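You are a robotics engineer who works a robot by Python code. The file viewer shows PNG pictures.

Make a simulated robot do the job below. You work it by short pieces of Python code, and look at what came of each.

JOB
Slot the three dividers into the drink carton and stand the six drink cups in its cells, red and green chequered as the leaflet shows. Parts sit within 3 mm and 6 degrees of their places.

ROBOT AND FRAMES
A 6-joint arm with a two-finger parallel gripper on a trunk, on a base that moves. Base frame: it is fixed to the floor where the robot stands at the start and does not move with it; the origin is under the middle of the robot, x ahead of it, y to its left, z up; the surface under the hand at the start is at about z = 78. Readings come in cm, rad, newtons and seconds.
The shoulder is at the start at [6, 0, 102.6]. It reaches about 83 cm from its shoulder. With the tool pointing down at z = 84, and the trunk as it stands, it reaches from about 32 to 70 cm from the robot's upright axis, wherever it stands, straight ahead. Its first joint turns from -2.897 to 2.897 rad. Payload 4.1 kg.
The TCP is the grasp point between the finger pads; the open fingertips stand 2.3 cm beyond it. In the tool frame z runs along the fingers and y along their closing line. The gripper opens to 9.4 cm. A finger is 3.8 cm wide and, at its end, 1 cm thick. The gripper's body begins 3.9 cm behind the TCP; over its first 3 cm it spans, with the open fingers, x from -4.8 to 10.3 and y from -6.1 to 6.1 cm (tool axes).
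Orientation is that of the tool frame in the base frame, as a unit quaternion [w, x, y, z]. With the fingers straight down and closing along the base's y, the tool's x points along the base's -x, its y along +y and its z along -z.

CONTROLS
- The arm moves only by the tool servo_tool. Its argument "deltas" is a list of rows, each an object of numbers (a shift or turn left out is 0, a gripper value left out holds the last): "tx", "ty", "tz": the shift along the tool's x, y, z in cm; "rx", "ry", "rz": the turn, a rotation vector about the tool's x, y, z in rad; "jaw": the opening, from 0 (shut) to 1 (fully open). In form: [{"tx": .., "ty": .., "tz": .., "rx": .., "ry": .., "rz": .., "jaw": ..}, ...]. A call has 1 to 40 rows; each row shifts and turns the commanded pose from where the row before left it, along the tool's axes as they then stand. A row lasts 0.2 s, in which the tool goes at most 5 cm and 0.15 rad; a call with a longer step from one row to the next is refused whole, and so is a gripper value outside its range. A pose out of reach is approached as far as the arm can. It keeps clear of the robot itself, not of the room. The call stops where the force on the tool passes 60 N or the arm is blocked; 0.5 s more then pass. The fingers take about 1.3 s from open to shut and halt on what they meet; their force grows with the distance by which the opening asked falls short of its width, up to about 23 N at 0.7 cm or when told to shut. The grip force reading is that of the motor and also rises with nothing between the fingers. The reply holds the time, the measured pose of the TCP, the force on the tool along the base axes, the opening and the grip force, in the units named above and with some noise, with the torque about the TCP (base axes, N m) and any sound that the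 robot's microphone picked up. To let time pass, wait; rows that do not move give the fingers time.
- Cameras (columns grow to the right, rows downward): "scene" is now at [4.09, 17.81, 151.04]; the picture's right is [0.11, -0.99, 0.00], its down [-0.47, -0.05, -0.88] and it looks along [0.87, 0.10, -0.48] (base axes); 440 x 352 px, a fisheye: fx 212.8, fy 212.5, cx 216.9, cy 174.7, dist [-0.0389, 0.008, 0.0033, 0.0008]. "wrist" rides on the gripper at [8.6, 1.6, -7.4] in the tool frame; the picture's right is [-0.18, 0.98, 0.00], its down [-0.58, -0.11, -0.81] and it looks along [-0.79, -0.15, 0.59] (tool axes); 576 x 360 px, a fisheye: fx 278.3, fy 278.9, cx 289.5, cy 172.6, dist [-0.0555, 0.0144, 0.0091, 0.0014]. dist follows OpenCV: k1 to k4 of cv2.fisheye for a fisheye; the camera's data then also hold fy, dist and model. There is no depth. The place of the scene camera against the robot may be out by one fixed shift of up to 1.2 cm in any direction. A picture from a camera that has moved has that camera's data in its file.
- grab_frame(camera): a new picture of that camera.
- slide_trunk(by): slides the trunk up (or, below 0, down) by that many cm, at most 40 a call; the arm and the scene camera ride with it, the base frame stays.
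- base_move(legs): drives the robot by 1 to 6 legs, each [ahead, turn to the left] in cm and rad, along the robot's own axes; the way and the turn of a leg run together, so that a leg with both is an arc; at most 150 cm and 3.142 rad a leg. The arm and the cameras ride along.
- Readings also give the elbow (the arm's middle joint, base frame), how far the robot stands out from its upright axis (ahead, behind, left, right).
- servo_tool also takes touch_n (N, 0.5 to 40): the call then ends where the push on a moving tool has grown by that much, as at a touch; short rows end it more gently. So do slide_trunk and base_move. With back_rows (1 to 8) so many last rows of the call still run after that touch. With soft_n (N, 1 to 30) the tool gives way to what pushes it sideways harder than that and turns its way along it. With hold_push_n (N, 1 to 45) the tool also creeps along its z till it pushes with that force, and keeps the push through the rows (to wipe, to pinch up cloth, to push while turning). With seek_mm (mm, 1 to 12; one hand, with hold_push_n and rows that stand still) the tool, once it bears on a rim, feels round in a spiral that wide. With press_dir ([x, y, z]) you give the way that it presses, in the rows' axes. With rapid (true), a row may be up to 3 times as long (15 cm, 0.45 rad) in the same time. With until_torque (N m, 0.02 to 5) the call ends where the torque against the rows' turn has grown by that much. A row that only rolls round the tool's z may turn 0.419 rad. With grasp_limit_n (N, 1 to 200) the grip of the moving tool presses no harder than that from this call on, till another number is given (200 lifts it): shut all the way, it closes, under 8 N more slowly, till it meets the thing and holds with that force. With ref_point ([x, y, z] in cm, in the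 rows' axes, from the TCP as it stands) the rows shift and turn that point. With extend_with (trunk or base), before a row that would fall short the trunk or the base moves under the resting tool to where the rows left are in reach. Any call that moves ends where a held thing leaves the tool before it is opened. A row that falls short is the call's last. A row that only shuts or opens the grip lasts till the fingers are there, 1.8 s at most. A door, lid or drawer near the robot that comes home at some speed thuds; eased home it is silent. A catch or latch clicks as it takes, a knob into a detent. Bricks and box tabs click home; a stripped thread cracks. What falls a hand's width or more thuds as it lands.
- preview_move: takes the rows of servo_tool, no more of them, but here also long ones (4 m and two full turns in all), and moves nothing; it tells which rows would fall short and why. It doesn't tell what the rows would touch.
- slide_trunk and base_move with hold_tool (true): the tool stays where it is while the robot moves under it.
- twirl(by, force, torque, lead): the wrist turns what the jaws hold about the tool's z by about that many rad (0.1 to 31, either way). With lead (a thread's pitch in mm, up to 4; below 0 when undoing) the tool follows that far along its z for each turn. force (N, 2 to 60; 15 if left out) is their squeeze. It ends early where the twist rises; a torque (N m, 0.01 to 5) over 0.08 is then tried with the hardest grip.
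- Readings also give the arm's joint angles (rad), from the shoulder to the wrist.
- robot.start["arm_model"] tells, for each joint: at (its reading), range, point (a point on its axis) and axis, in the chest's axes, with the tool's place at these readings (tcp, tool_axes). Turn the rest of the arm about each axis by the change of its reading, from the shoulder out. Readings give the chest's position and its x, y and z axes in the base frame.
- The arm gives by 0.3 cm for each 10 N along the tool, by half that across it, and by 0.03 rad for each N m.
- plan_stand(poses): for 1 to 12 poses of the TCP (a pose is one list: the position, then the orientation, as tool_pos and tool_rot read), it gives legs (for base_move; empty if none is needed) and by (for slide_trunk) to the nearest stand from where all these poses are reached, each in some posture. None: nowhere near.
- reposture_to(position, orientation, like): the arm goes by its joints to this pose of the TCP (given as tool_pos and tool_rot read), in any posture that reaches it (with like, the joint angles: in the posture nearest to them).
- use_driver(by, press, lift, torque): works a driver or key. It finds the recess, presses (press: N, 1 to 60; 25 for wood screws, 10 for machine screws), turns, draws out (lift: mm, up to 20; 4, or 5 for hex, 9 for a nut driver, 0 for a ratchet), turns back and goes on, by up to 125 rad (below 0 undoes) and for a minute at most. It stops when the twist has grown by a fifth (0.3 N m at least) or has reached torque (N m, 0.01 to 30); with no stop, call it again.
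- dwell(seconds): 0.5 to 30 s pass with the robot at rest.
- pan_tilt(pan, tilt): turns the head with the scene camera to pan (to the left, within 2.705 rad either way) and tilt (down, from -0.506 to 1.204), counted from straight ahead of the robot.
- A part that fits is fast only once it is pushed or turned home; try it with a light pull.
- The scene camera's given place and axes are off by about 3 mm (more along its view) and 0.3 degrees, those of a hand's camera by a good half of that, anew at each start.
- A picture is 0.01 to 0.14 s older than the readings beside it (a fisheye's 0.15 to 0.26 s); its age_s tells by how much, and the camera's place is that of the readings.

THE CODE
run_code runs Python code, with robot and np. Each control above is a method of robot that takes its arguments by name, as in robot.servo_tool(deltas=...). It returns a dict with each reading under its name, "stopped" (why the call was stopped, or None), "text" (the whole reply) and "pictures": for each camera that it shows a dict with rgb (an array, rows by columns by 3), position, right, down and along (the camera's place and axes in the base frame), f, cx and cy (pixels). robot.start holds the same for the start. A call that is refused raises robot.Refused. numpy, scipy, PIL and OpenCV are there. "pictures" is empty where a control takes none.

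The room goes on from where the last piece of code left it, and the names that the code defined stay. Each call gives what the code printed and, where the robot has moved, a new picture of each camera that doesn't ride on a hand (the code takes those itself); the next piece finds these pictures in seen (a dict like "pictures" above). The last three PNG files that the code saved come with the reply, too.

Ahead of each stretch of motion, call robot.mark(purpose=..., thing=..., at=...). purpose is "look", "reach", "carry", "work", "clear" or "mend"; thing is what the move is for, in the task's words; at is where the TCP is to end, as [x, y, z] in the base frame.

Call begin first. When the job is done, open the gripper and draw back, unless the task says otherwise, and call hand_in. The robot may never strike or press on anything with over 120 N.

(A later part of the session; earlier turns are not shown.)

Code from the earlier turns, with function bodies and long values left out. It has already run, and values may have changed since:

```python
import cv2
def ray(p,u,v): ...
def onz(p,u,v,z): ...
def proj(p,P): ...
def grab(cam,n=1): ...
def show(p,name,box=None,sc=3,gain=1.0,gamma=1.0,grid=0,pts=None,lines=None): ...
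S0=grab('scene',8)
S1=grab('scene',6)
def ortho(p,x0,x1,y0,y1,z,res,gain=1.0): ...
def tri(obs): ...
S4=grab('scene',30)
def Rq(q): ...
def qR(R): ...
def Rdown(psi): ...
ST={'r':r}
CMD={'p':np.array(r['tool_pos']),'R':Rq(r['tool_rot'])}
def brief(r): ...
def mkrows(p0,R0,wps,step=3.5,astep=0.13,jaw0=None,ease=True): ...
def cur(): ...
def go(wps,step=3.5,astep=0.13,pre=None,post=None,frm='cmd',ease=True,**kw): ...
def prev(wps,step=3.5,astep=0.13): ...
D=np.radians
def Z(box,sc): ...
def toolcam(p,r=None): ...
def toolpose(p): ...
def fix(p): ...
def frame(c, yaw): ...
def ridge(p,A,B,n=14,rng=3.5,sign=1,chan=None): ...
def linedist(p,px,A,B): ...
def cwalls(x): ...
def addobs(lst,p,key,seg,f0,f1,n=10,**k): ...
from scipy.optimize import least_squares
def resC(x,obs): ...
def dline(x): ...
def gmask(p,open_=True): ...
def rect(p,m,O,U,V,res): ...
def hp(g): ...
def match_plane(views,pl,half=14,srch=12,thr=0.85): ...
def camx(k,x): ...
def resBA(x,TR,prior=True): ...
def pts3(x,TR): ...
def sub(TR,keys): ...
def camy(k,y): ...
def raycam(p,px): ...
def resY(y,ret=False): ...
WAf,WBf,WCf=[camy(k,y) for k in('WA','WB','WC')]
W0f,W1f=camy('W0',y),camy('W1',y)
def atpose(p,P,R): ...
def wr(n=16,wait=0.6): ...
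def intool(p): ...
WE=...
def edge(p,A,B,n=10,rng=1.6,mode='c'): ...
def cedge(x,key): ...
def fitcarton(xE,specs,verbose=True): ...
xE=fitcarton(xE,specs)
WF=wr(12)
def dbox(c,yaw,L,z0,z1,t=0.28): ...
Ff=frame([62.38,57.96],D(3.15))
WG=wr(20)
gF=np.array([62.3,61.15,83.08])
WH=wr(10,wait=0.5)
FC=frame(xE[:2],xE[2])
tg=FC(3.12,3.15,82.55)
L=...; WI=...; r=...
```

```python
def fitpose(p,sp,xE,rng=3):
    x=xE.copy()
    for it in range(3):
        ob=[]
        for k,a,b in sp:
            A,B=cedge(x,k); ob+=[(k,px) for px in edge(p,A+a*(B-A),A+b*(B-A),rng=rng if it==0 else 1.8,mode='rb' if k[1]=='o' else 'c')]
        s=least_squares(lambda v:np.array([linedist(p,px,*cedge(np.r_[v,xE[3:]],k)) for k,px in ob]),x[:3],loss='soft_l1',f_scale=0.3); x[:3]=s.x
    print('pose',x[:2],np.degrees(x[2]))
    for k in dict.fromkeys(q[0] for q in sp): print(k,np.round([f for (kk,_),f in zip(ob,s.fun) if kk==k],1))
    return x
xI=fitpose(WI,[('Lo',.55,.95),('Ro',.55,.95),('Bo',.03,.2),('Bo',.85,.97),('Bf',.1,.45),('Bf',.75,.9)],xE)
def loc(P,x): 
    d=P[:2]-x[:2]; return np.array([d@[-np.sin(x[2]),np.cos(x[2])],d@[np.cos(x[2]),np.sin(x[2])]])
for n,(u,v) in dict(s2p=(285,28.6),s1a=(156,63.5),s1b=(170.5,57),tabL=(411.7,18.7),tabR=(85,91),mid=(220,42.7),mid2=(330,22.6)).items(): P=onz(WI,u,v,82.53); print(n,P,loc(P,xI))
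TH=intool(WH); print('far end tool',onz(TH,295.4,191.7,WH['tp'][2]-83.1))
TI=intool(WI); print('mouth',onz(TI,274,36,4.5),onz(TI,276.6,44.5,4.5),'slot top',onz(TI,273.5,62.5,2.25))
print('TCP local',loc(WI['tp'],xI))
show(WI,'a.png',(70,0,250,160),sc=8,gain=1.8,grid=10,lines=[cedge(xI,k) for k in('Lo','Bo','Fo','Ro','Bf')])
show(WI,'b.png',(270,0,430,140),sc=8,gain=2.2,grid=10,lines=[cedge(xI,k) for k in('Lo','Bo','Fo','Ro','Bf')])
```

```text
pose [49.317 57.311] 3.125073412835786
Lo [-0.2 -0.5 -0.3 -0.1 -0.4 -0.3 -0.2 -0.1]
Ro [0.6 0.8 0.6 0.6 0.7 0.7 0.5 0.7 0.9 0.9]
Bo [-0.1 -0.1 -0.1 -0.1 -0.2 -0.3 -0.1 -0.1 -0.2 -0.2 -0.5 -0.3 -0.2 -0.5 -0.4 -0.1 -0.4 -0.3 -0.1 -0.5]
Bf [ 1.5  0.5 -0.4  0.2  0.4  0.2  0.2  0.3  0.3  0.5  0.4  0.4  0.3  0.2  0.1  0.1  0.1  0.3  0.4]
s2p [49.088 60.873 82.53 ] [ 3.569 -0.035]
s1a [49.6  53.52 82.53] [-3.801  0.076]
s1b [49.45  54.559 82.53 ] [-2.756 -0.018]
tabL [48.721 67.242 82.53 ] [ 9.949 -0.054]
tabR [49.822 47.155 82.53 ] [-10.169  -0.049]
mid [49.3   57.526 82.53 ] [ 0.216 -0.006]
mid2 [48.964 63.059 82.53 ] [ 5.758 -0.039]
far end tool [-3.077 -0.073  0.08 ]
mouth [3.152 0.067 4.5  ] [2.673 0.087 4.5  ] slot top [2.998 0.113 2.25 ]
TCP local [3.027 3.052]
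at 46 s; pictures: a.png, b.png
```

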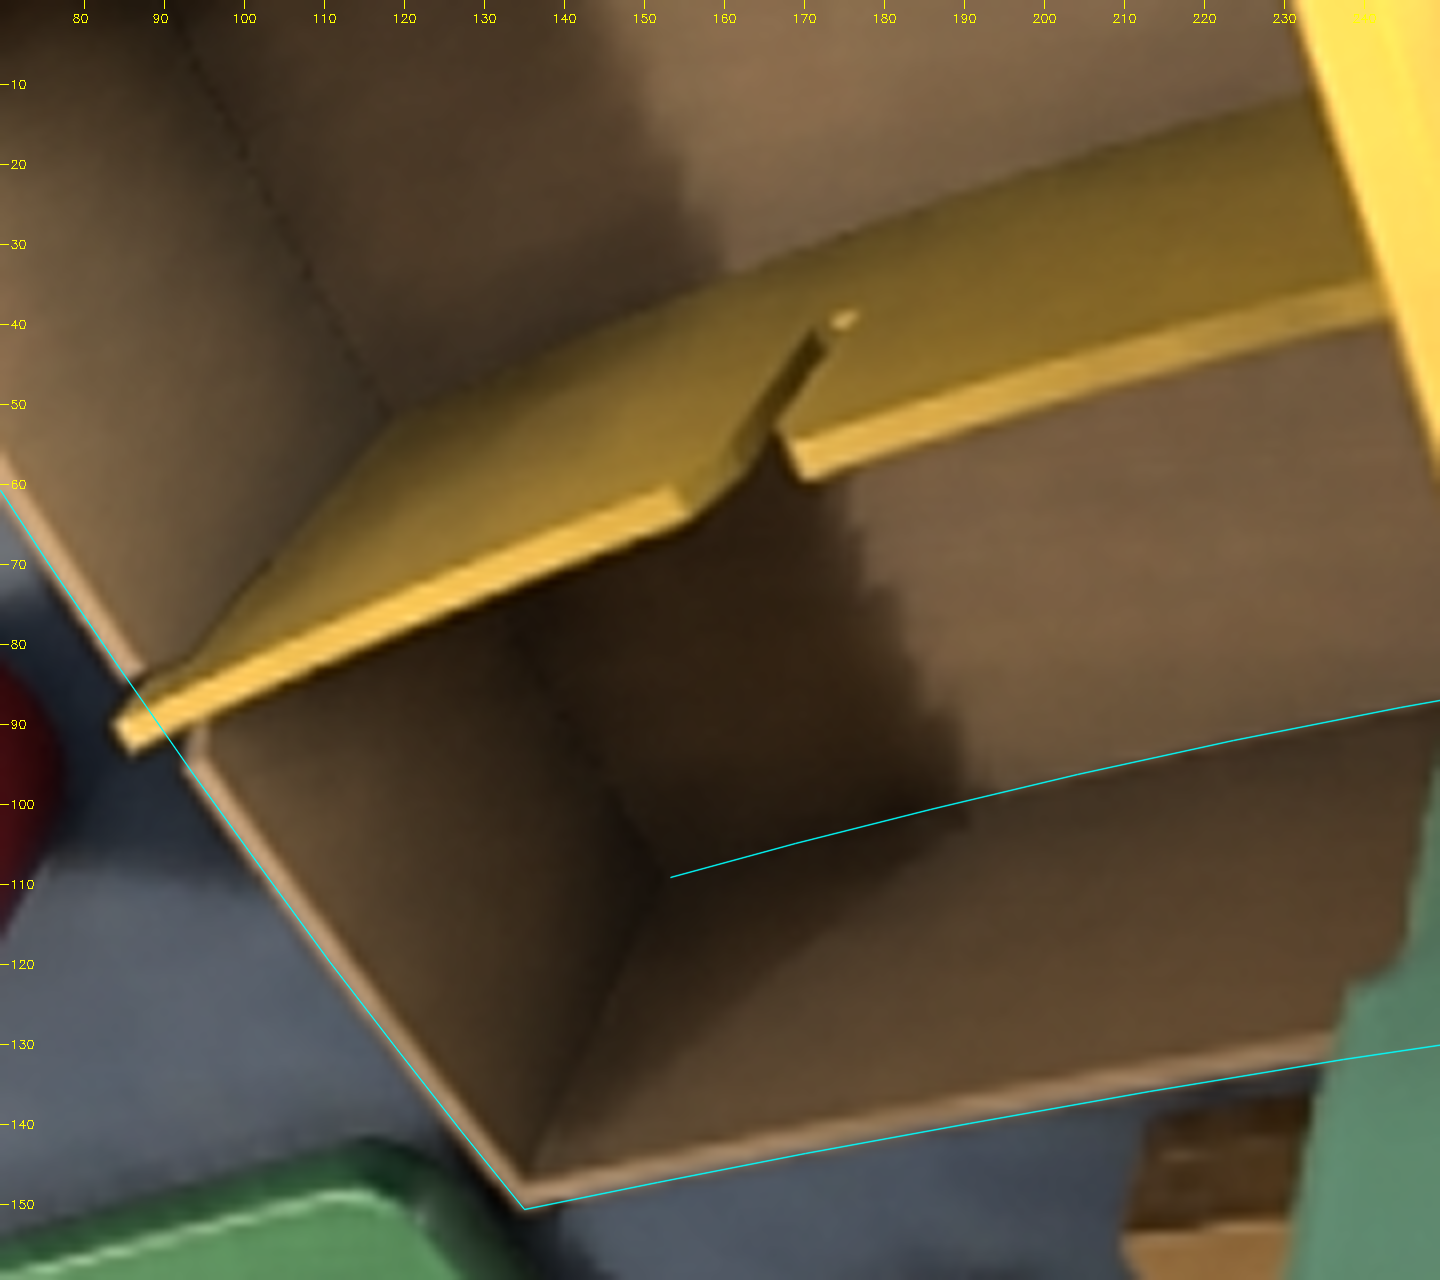

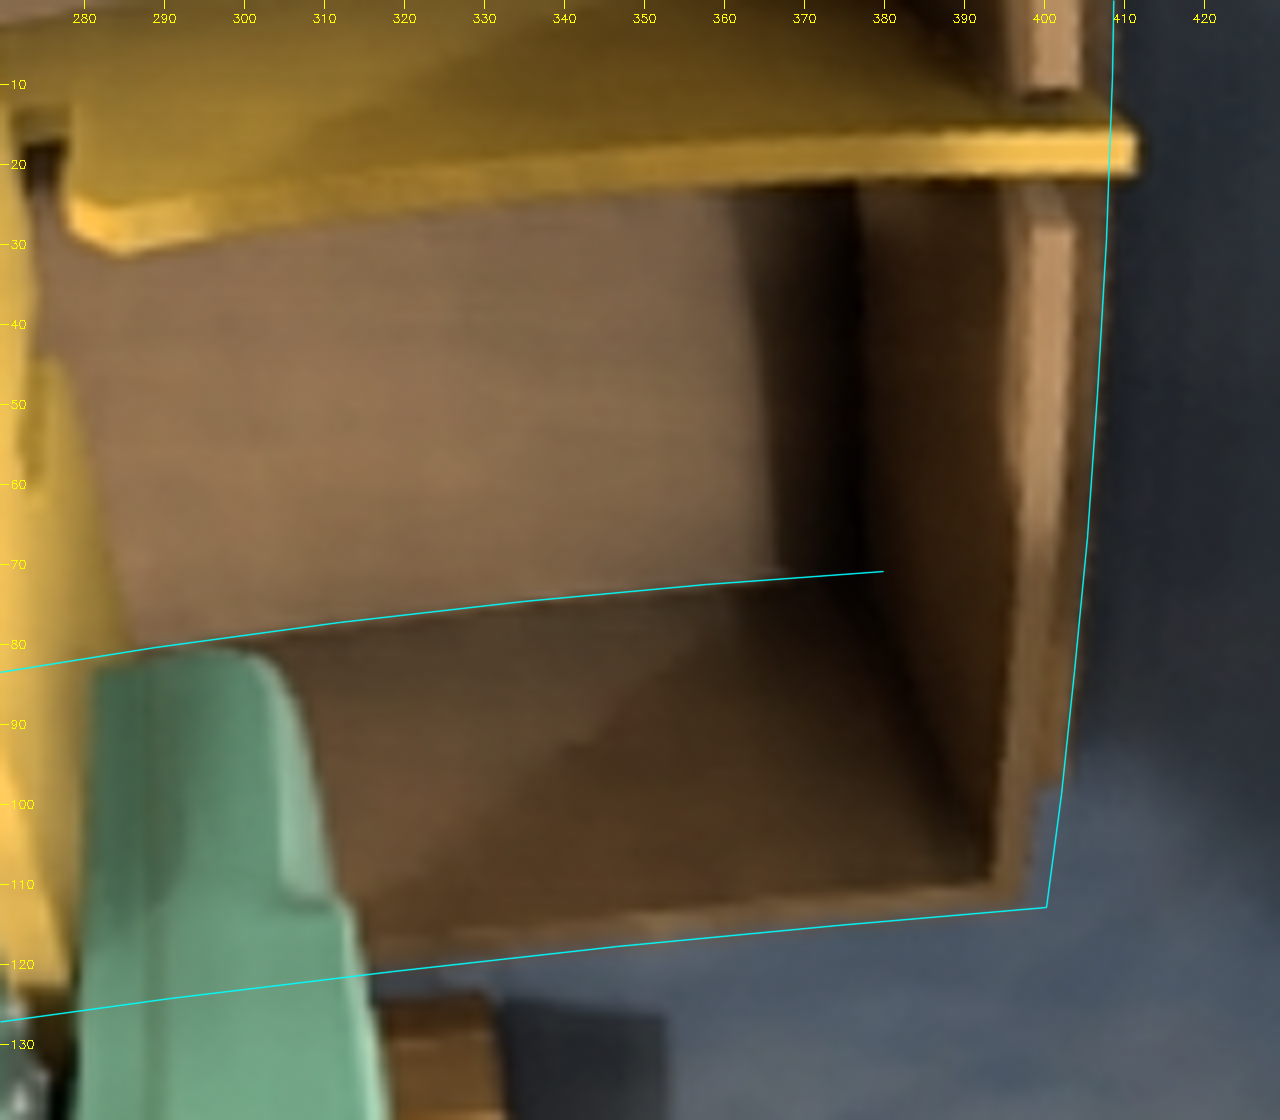

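```python
print(CMD['p'])
def lower(dz_to,step=0.4,touch=5,xy=None,R=None):
    p=CMD['p'].copy(); wp=[]
    if xy is not None: p[:2]=xy; p[2]-=0.4; wp.append((p.copy(),R))
    q=p.copy(); q[2]=dz_to; wp.append((q,R)); R0=CMD['R'] if R is None else R; zoff=CMD['p'][2]-ST['r']['tool_pos'][2]
    r=go(wp,step=step,touch_n=touch,ease=False)
    if r['stopped']: CMD['p']=np.r_[q[:2],r['tool_pos'][2]]; CMD['R']=R0
    return r
r=lower(82.45,xy=CMD['p'][:2]+[0.02,0.02])
WJ=wr(12,wait=0.5); brief(ST['r'])
show(WJ,'a.png',sc=2.7,gain=1.6,grid=20)
```

```text
[52.202 60.638 87.95 ]
t 48.9 pos [52.19, 60.64, 82.57] psi 3.21 z [-0.002 -0.    -1.   ] F [0.2, 0.4, 0.9] T [-0.01, 0.12, -0.03] gap 0.23 23.8 stop None
   q [-0.829, 0.742, 0.0, 1.676, 0.002, 0.73, 0.817] elbow [36.46, 41.21, 123.26] chest [14.91, 22.94, 102.75]
t 49.4 pos [52.18, 60.62, 82.55] psi 3.21 z [-0.006 -0.002 -1.   ] F [0.7, -1.2, 1.2] T [-0.03, 0.1, -0.03] gap 0.23 22.8 stop None
   q [-0.829, 0.742, 0.0, 1.676, 0.003, 0.73, 0.817] elbow [36.46, 41.21, 123.26] chest [14.92, 22.94, 102.75]
at 49 s; pictures: scene, a.png
```

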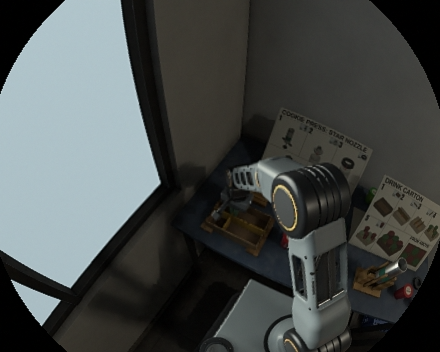

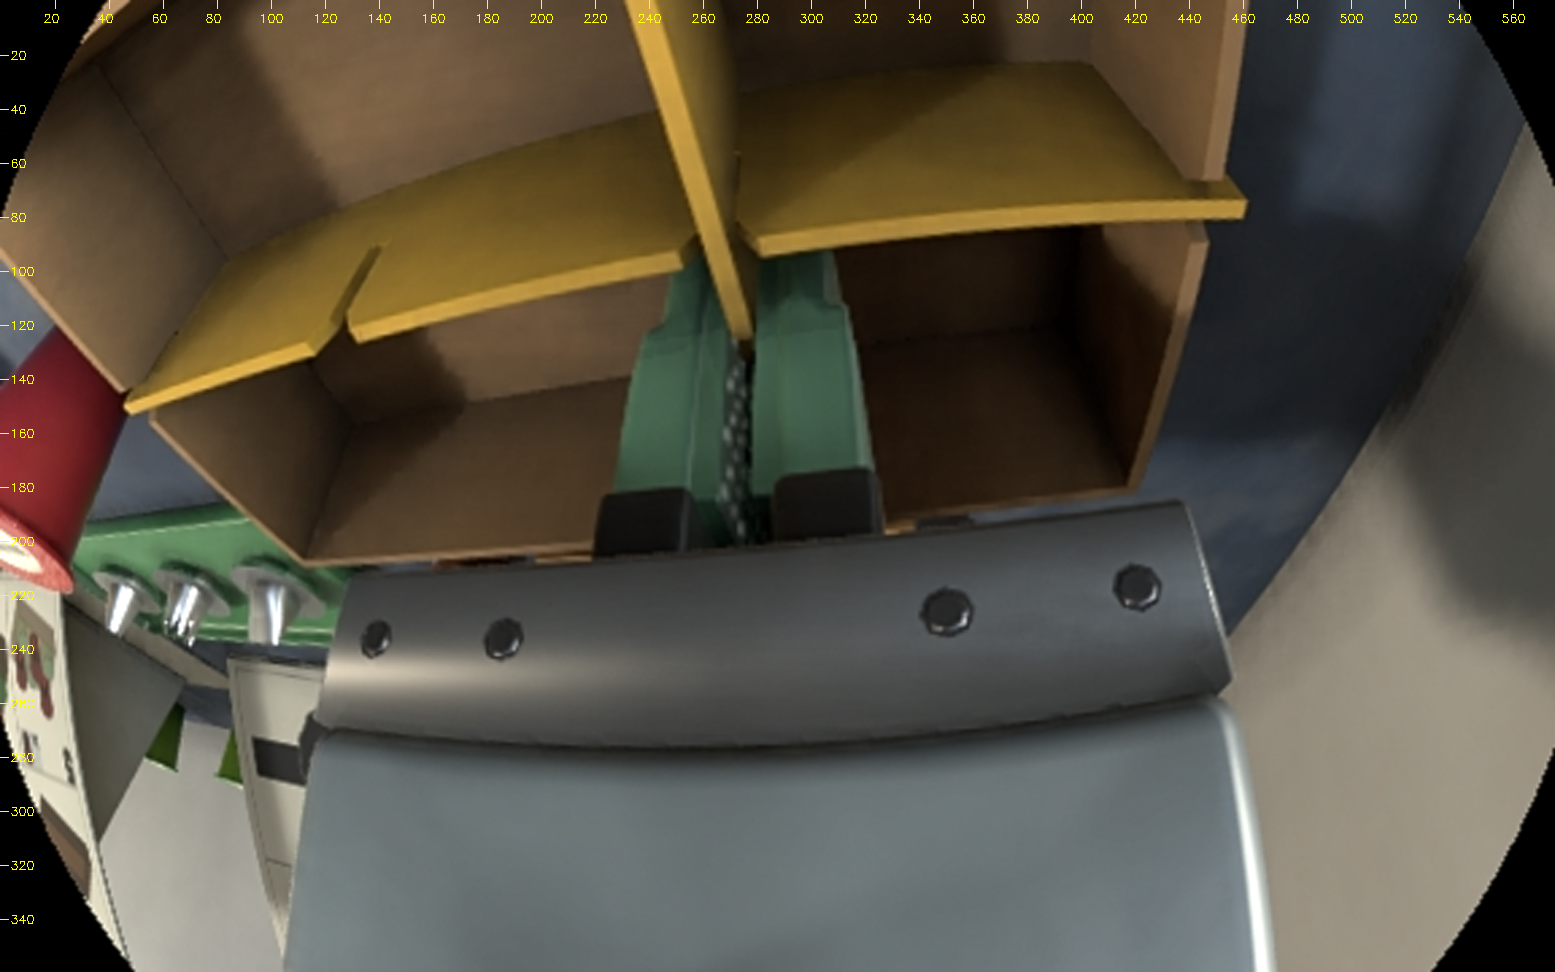

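```python
robot.mark(purpose='clear',thing='short divider',at=[52.2,60.65,86])
r=robot.servo_tool(deltas=[dict(jaw=0.17)]); ST['r']=r; brief(r)
p0=CMD['p'].copy()
gM=np.array([66.1,61.33,83.08])
robot.mark(purpose='reach',thing='short divider',at=list(gM))
r=go([(p0+[0,0,3.2],None),(p0+[1.2,0,5.0],Rdown(D(12))),(gM+[0,0,4.2],Rdown(D(93.0)))],step=2.5,astep=0.14)
WK=wr(20); brief(ST['r'])
L=dbox([66.23,58.14],D(3.15),12.25,78.65,83.1)+[cedge(xE,k) for k in('Lo','Bo','Fo')]
show(WK,'a.png',sc=2.7,gain=1.6,grid=20,lines=L)
show(WK,'b.png',(230,0,340,150),sc=8,gain=2,grid=10)
```

```text
t 50.2 pos [52.08, 60.51, 82.56] psi 3.21 z [ 0.002  0.002 -1.   ] F [0.7, -0.1, 0.3] T [-0.01, 0.01, -0.01] gap 1.63 0.0 stop None
   q [-0.831, 0.74, 0.0, 1.682, 0.0, 0.716, 0.82] elbow [36.14, 41.66, 123.17] chest [14.92, 22.94, 102.74]
t 53.5 pos [65.99, 61.3, 87.33] psi 93.16 z [ 0.001 -0.001 -1.   ] F [1.0, 0.8, 0.3] T [-0.03, 0.01, -0.03] gap 1.63 0.1 stop None
   q [-0.658, 0.955, 0.0, 1.105, -0.002, 1.084, -0.923] elbow [42.12, 40.69, 117.56] chest [14.91, 22.94, 102.75]
t 54.1 pos [66.02, 61.31, 87.32] psi 93.08 z [ 0.    -0.003 -1.   ] F [0.5, 0.0, 0.0] T [0.0, 0.02, 0.04] gap 1.63 0.0 stop None
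   q [-0.658, 0.956, 0.0, 1.105, -0.002, 1.084, -0.922] elbow [42.12, 40.69, 117.56] chest [14.92, 22.94, 102.75]
at 54 s; pictures: scene, a.png, b.png
```

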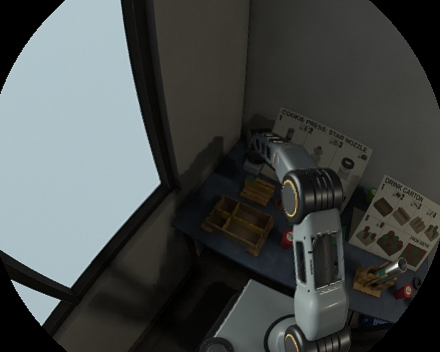

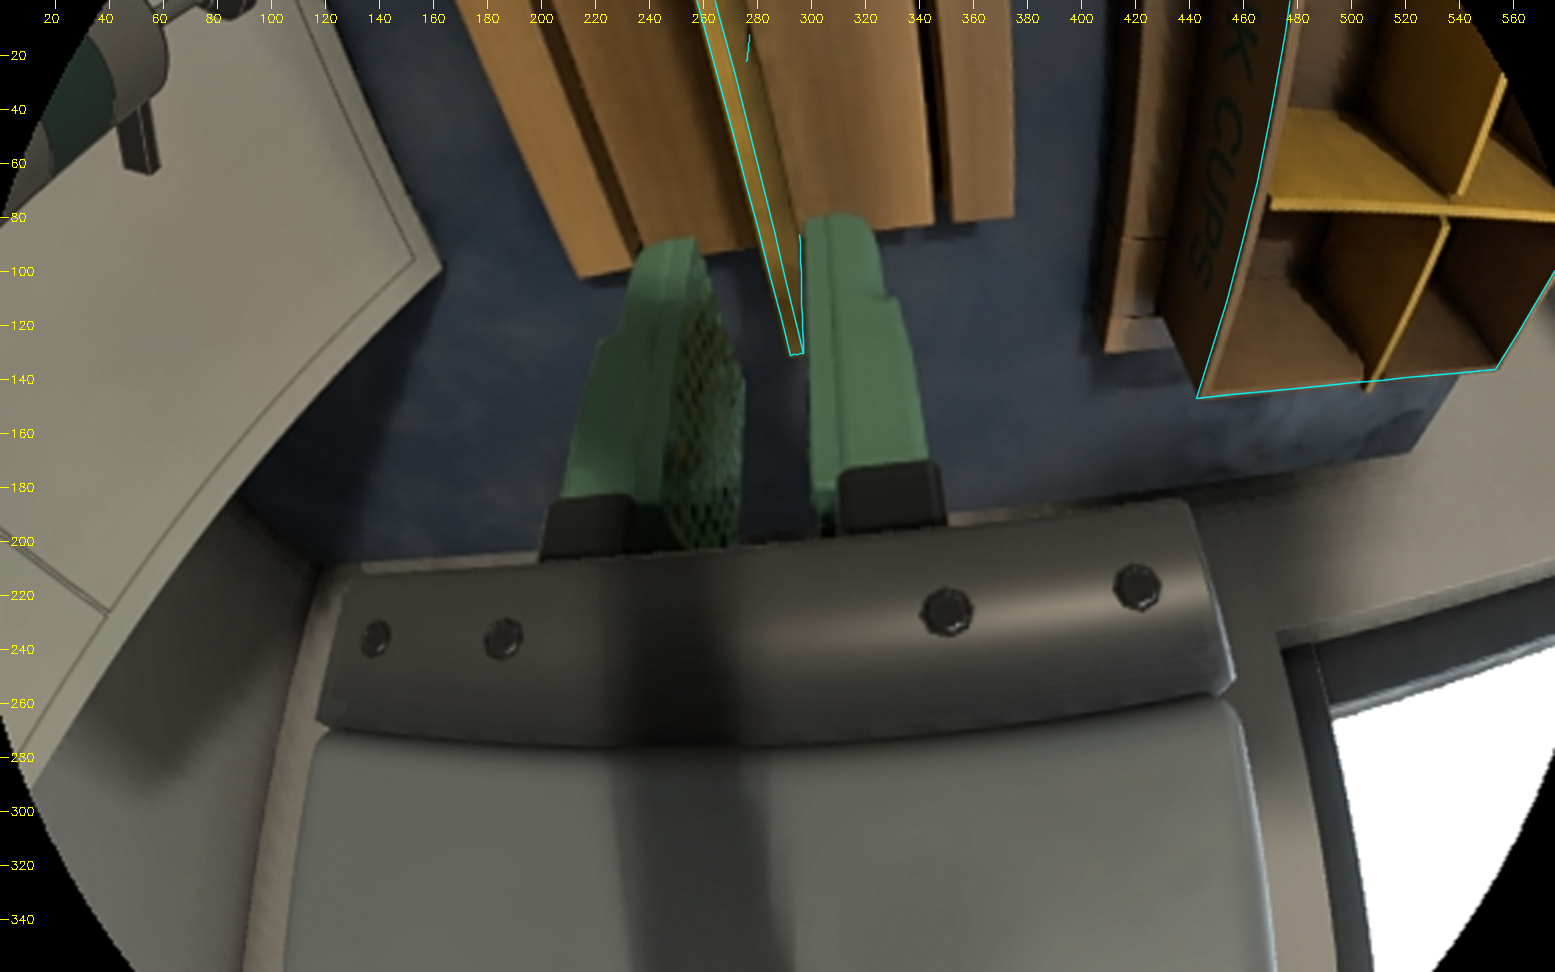

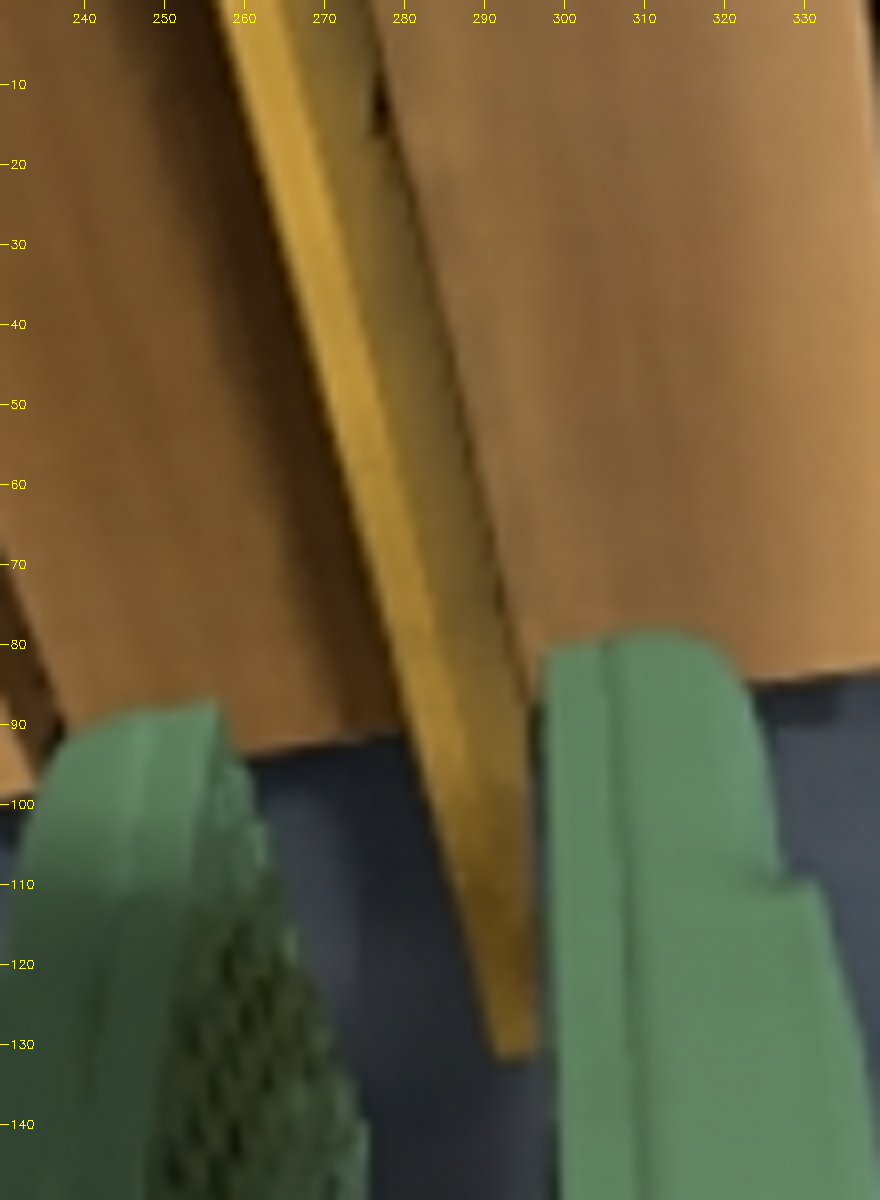

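```python
print('far end',onz(WK,294.2,132.1,83.1))
gM=np.array([66.12,61.42,83.05])
r=go([(gM,Rdown(D(93.0)))],step=2.0)
r=robot.servo_tool(deltas=[dict(jaw=0)]); ST['r']=r; brief(r)
tg=np.array([52.55,54.24,82.55])
robot.mark(purpose='carry',thing='short divider',at=list(tg))
r=go([(gM+[0,0,1.5],None)],step=0.8,ease=False)
if not r['stopped']:
    r=go([(gM+[0,0,4.6],None),(gM+[-1.5,-0.7,6.0],Rdown(D(84))),(tg+[1.2,0.6,6.5],Rdown(D(12))),(tg+[0,0,5.4],Rdown(D(3.1)))],step=3,astep=0.14)
    WL=wr(20); brief(ST['r'])
    L=[cedge(xE,k) for k in('Lo','Bo','Fo','Ro')]+[(FC(-10,0,82.53),FC(10,0,82.53))]
    show(WL,'a.png',sc=2.7,gain=1.6,grid=20,lines=L)
    show(WL,'b.png',(200,0,340,150),sc=8,gain=1.6,grid=10)
```

```text
far end [65.936 64.366 83.1  ]
t 55.2 pos [66.07, 61.38, 82.99] psi 93.08 z [-0.001 -0.004 -1.   ] F [0.5, -0.4, 0.7] T [0.0, 0.0, 0.03] gap 1.63 0.1 stop None
   q [-0.658, 1.031, 0.0, 1.096, -0.002, 1.016, -0.922] elbow [43.05, 41.67, 115.42] chest [14.92, 22.95, 102.75]
t 56.0 pos [66.06, 61.39, 82.99] psi 93.08 z [ 0.002 -0.004 -1.   ] F [0.0, 0.2, 0.2] T [0.01, -0.01, -0.01] gap 0.27 22.5 stop None
   q [-0.658, 1.031, 0.0, 1.096, -0.002, 1.016, -0.92] elbow [43.05, 41.67, 115.42] chest [14.92, 22.94, 102.75]
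t 56.8 pos [66.03, 61.36, 84.5] psi 93.08 z [ 0.002 -0.004 -1.   ] F [0.4, -0.1, 0.2] T [-0.01, 0.02, -0.01] gap 0.25 23.1 stop None
   q [-0.658, 1.002, 0.0, 1.103, -0.002, 1.038, -0.92] elbow [42.65, 41.61, 116.5] chest [14.92, 22.94, 102.75]
t 60.1 pos [52.5, 54.09, 88.12] psi 3.32 z [-0.002 -0.    -1.   ] F [0.3, -0.4, 0.3] T [0.0, -0.01, -0.01] gap 0.25 22.9 stop None
   q [-0.731, 0.517, 0.0, 1.873, 0.002, 0.75, 0.716] elbow [34.09, 36.28, 127.96] chest [14.92, 22.94, 102.75]
t 60.7 pos [52.52, 54.08, 88.12] psi 3.32 z [-0.002 -0.    -1.   ] F [-0.5, -0.4, 0.3] T [0.0, 0.01, -0.01] gap 0.25 23.3 stop None
   q [-0.73, 0.518, 0.0, 1.873, 0.002, 0.75, 0.714] elbow [34.09, 36.28, 127.96] chest [14.92, 22.94, 102.75]
at 61 s; pictures: scene, a.png, b.png
```

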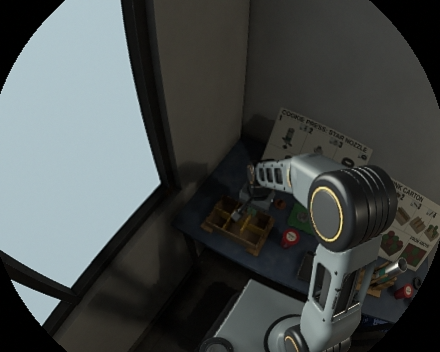

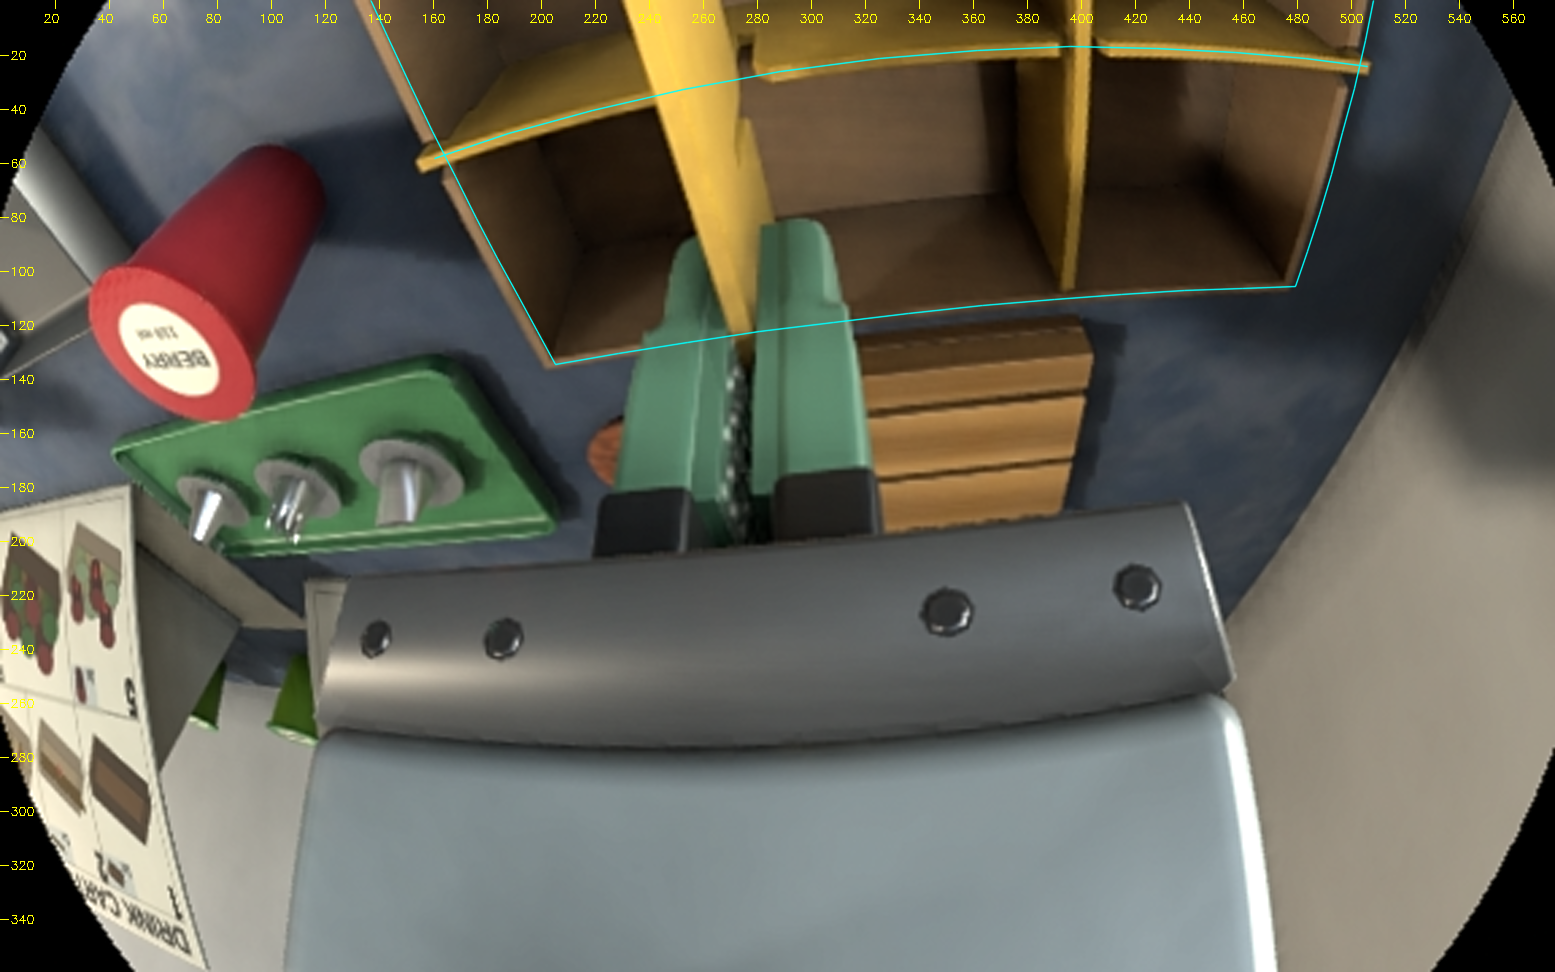

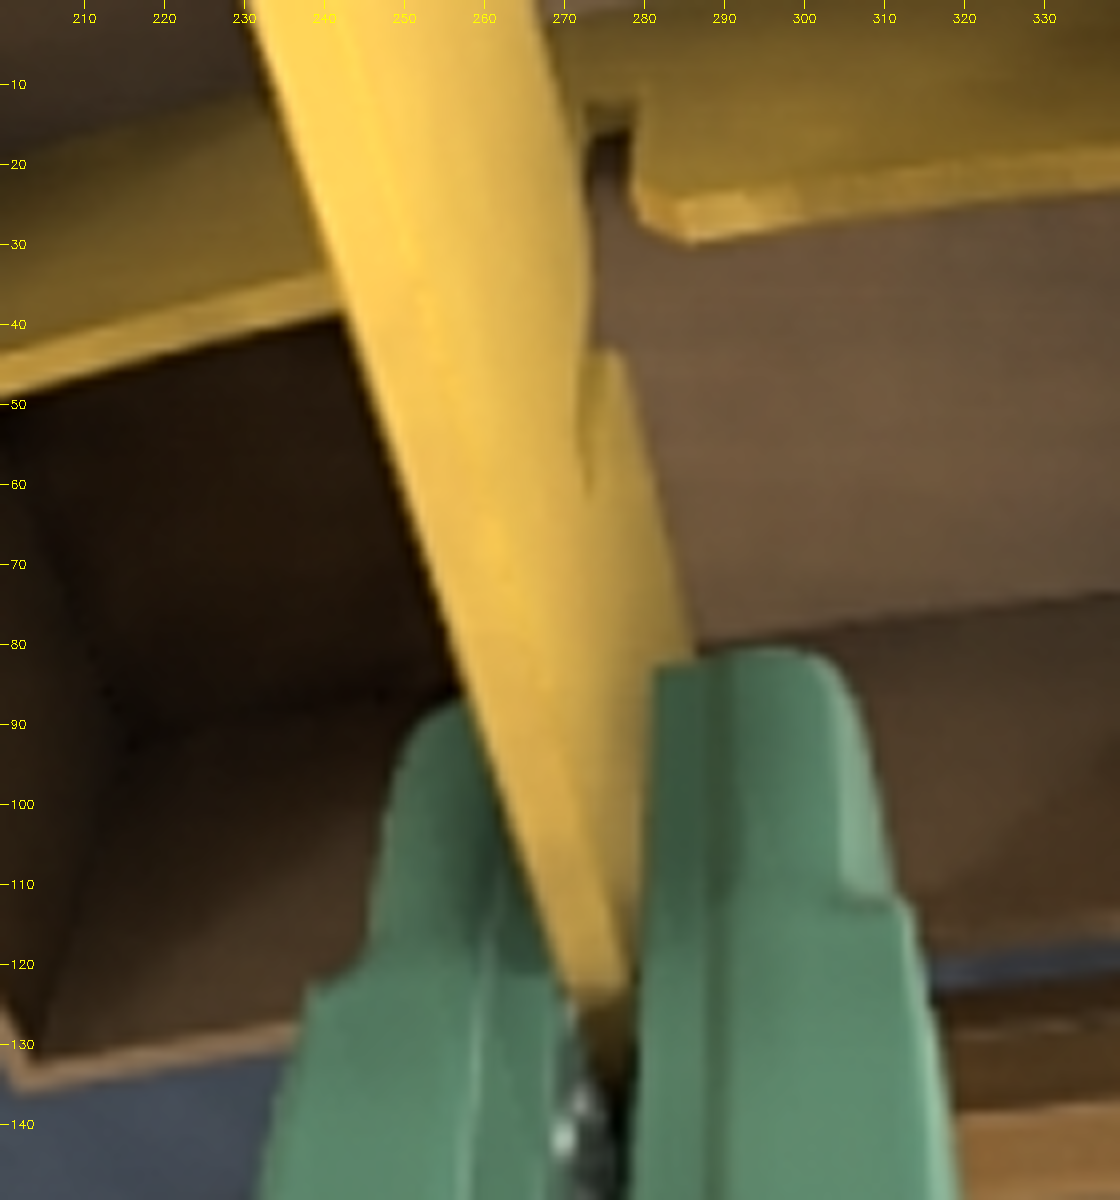

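```python
print(CMD['p'])
r=lower(82.3,xy=CMD['p'][:2]+[0.15,0.05])
WM=wr(12,wait=0.5); brief(ST['r'])
show(WM,'a.png',sc=2.7,gain=1.6,grid=20)
```

```text
[52.55 54.24 87.95]
t 64.5 pos [52.65, 54.26, 82.57] psi 3.55 z [ 0.  0. -1.] F [0.2, -0.1, 0.1] T [-0.01, 0.03, -0.01] gap 0.25 22.7 stop stopped in row 15: the force on the tool changed by as much as was asked; the commanded pose now lies on the row's line, as far along as the tool got
   q [-0.731, 0.644, 0.0, 1.869, 0.003, 0.63, 0.712] elbow [36.32, 38.25, 125.44] chest [14.92, 22.94, 102.74]
t 65.0 pos [52.65, 54.26, 82.57] psi 3.32 z [-0.002 -0.    -1.   ] F [0.8, -0.5, 0.7] T [-0.04, 0.04, -0.03] gap 0.25 23.6 stop None
   q [-0.731, 0.644, 0.0, 1.869, 0.003, 0.63, 0.712] elbow [36.32, 38.25, 125.44] chest [14.92, 22.94, 102.75]
at 65 s; pictures: scene, a.png
```

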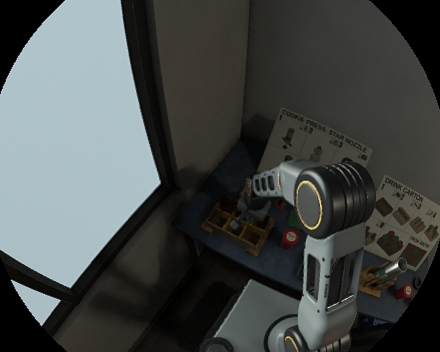

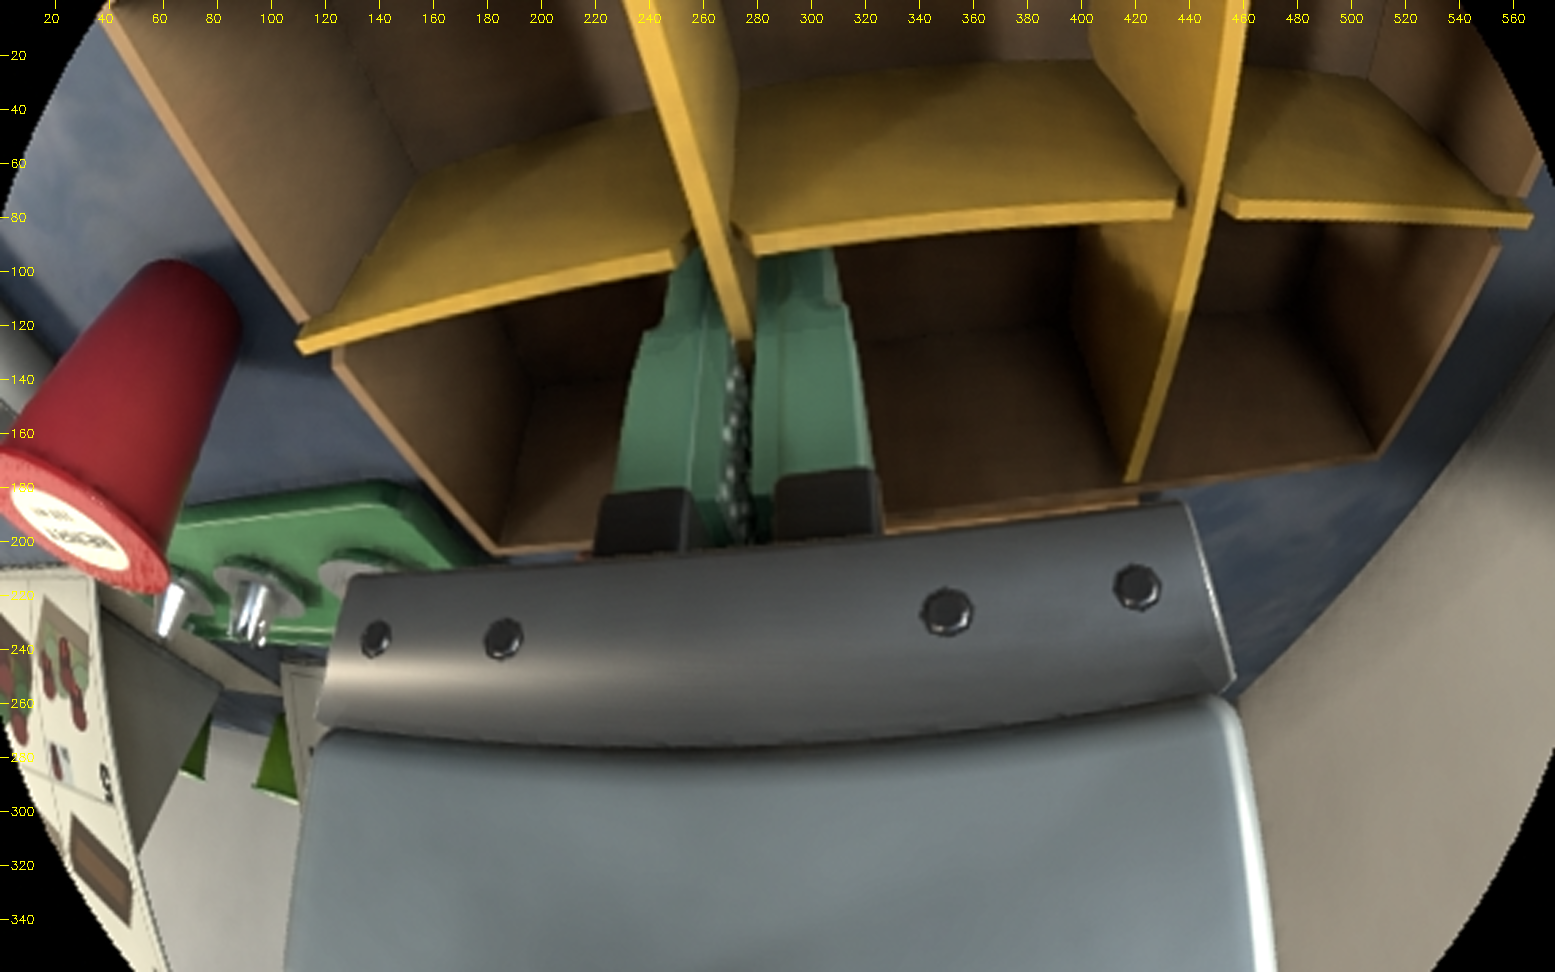

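```python
def circ(c,r,z,n=40):
    a=np.linspace(0,2*np.pi,n+1); P=np.stack([c[0]+r*np.cos(a),c[1]+r*np.sin(a),np.full(n+1,z)],1); return [(P[i],P[i+1]) for i in range(n)]
def segmask(p,col):
    a=p['rgb'].astype(np.float32); R,G,B=a[...,0],a[...,1],a[...,2]
    if col=='red': return (R-np.maximum(G,B))/(R+G+B+12)
    return (G-np.maximum(R*0.9,B))/(R+G+B+12)
def labelpts(p,c,rad):
    # outline of the white label near pixel c
    a=p['rgb'].min(-1).astype(np.float32); sc=4
    x0,y0=max(int(c[0]-rad),0),max(int(c[1]-rad),0); sub=cv2.resize(a[y0:int(c[1]+rad),x0:int(c[0]+rad)],None,fx=sc,fy=sc,interpolation=cv2.INTER_CUBIC)
    cx,cy=int((c[0]-x0+.5)*sc),int((c[1]-y0+.5)*sc)
    hi=np.percentile(sub[max(cy-6*sc,0):cy+6*sc,max(cx-6*sc,0):cx+6*sc],90)
    m=(sub>hi*0.66).astype(np.uint8); cs,_=cv2.findContours(m,cv2.RETR_LIST,cv2.CHAIN_APPROX_NONE)
    cs=[k for k in cs if cv2.pointPolygonTest(k,(cx,cy),False)>0 and cv2.contourArea(k)>40*sc*sc]; k=min(cs,key=cv2.contourArea) if cs else None
    k=cv2.convexHull(k)[:,0]; return (k+.5)/sc-.5+[x0,y0]
def fitcirc(obs,x0,zfix=None):
    def f(x):
        z=x[3] if zfix is None else zfix
        return np.concatenate([[ (np.linalg.norm(onz(p,u,v,z)[:2]-x[:2])-x[2]) for u,v in pts] for p,pts in obs])
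    s=least_squares(f,x0 if zfix is None else x0[:3],loss='soft_l1',f_scale=0.03); return s.x,np.std(s.fun)
ob=[(WL,labelpts(WL,(62,129),35)),(WI,labelpts(WI,(28,144),28)),(WM,labelpts(WM,(26,195),35))]
lab,e=fitcirc(ob,[52,39,1.8,85.5]); print('label',lab,e)
for o in ob: print(fitcirc([o],lab,zfix=lab[3]))
L=circ(lab,2.85,lab[3])+circ(lab,lab[2],lab[3])+circ(lab,2.0,77.9)
show(WL,'a.png',(20,40,140,170),sc=8,gain=1.6,grid=10,lines=L)
show(WM,'b.png',(0,85,110,230),sc=7,gain=1.6,grid=10,lines=L)
show(WL,'c.png',(20,170,140,360),sc=6,gain=1.8,grid=10)
```

```text
label [51.476 38.267  1.763 84.661] 0.1669033305009828
(array([51.442, 38.212,  1.75 ]), np.float64(0.00546371472261097))
(array([51.383, 38.696,  1.723]), np.float64(0.010451482809566297))
(array([51.511, 38.258,  1.766]), np.float64(0.01636165868241584))
at 65 s; pictures: a.png, b.png, c.png
```

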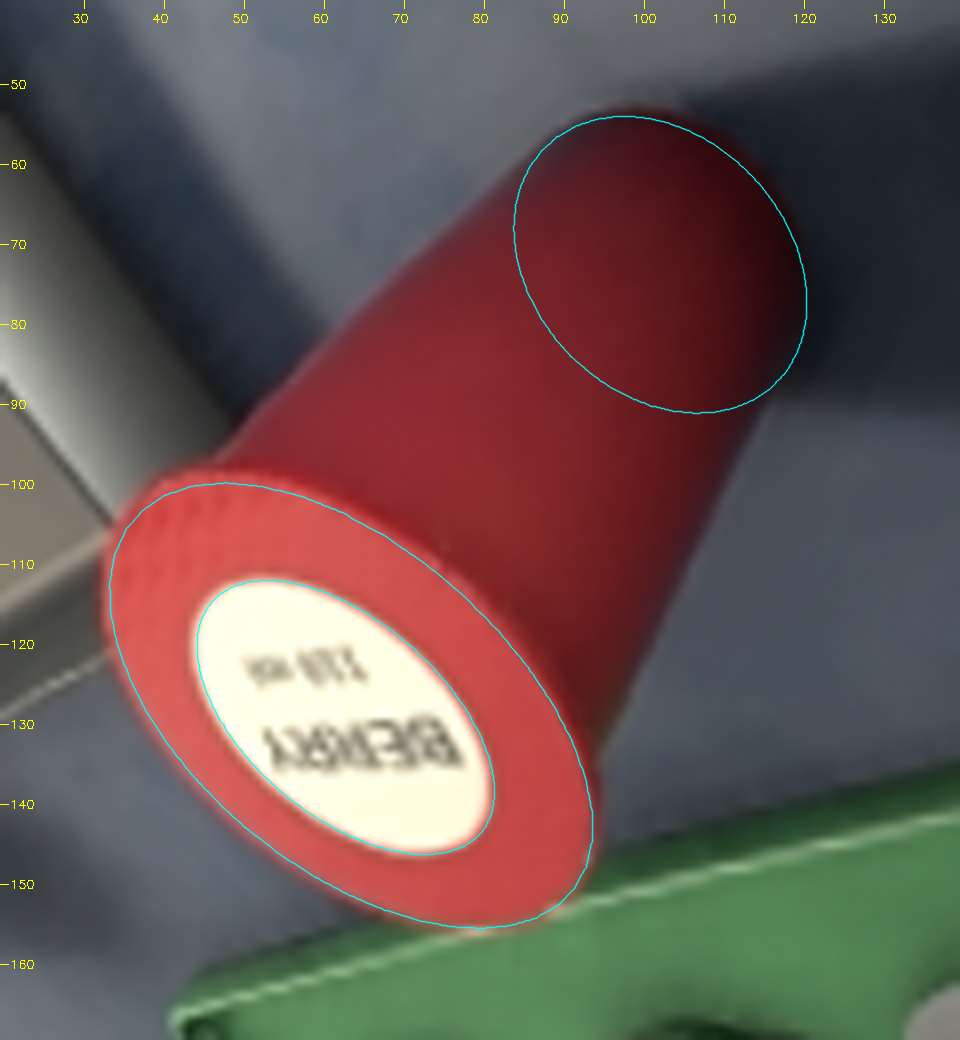

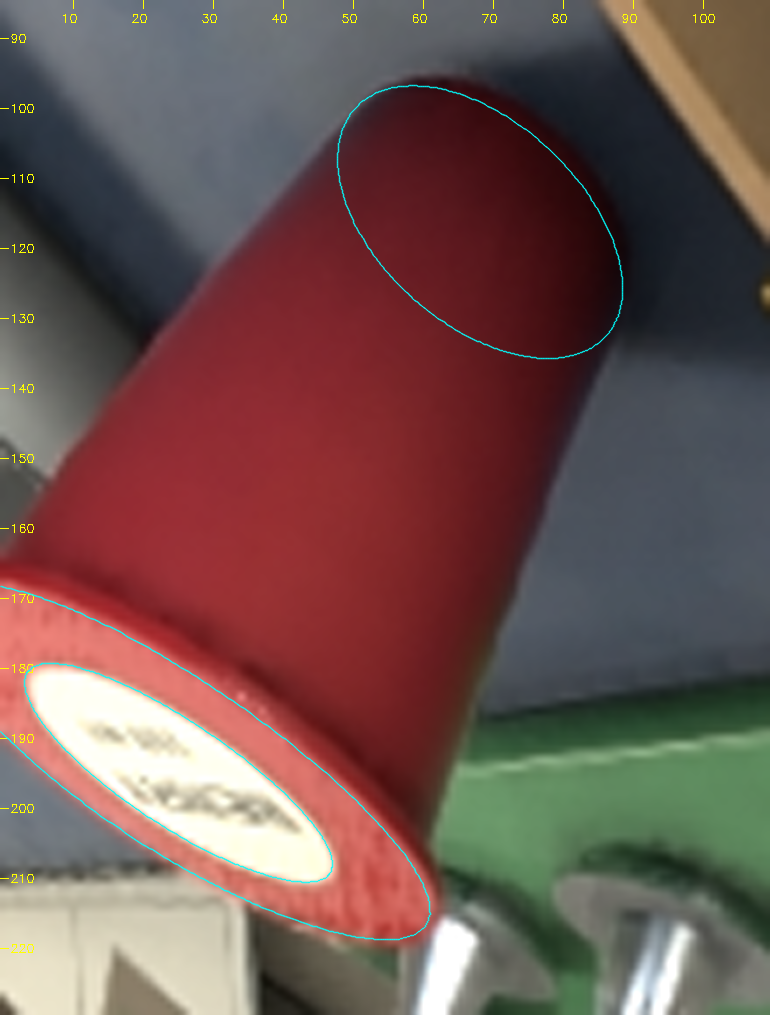

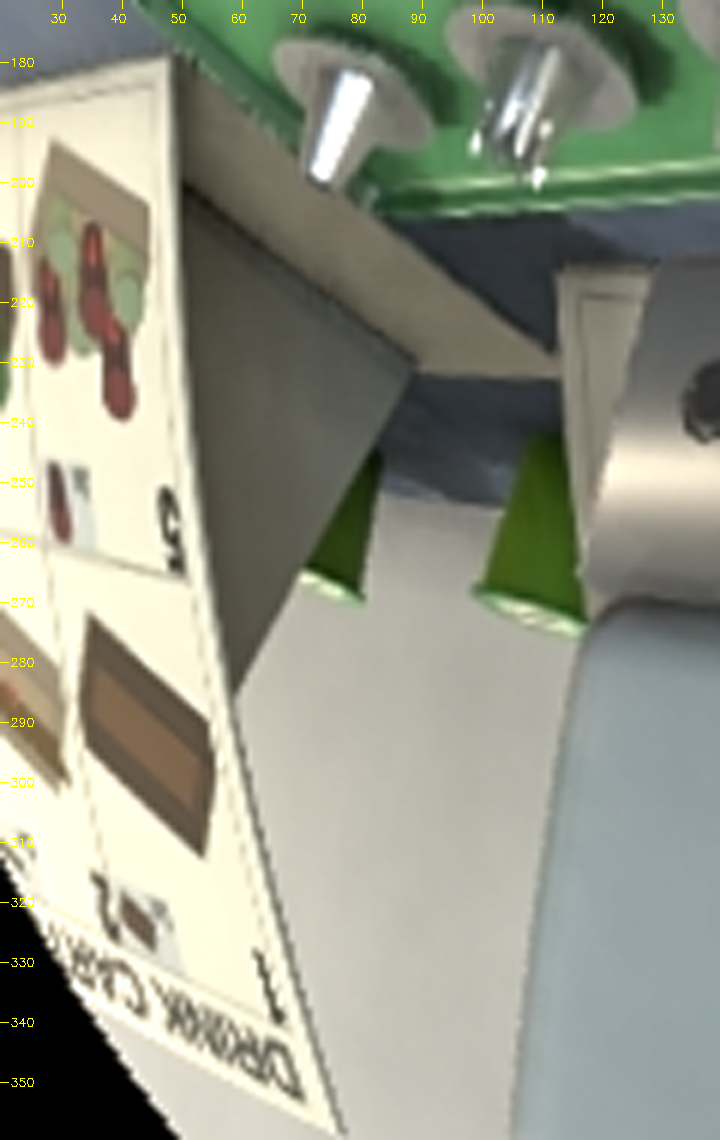

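```python
show(WAf,'a.png',(440,0,576,70),sc=10,gain=2.5,gamma=0.7,grid=10)
show(WI,'b.png',(0,170,130,360),sc=6,gain=1.8,grid=10)
show(S1,'c.png',(170,260,400,352),sc=6,gain=2,gamma=0.8,grid=10)
print('leaflet TL',tri([(WL,77,358.5),(WI,58,349),(S4,384.5,174)]))
print('leaflet TL wrist only',tri([(WL,77,358.5),(WI,58,349)]))
print('leaflet TR',tri([(W1f,99,231.5),(S0,331.5,186)]))
print('leaflet BL',tri([(WL,48.5,179),(W1f,313,17),(W0f,447,83)]))
print('base rear left',onz(S4,353.5,206.5,78),onz(WL,113,232.5,78.1),'back panel foot',onz(WL,89,230.5,78.2),'front foot',onz(WL,50,200,78.2))
print('G1',tri([(S4,374,191.7),(WL,108.5,272)]),onz(S4,374,191.7,84.8),onz(WL,110,242,77.9))
print('wall',onz(WL,95,252.5,77.9),onz(WL,110,253.5,77.9),onz(S4,358,184,77.9))
```

```text
leaflet TL (array([ 79.544,  15.72 , 104.352]), [[2.22, 1.75], [1.69, 2.03], [0.52, 2.58]])
leaflet TL wrist only (array([ 79.577,  15.052, 104.187]), [[0.06, -0.22], [-0.07, 0.21]])
leaflet TR (array([ 81.679, -25.461, 105.095]), [[1.22, 5.05], [0.22, 2.05]])
leaflet BL (array([64.055, 15.021, 78.327]), [[0.33, 0.16], [-0.5, -0.53], [0.2, 0.25]])
base rear left [84.775 16.682 78.   ] [82.958 14.963 78.1  ] back panel foot [82.518  7.45  78.2  ] front foot [70.152  7.275 78.2  ]
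G1 (array([90.976,  9.622, 85.27 ]), [[0.25, 2.3], [3.11, 3.53]]) [92.924  9.634 84.8  ] [88.888  8.656 77.9  ]
wall [98.231 -6.338 77.9  ] [97.383  0.968 77.9  ] [100.697  16.407  77.9  ]
at 65 s; pictures: a.png, b.png, c.png
```

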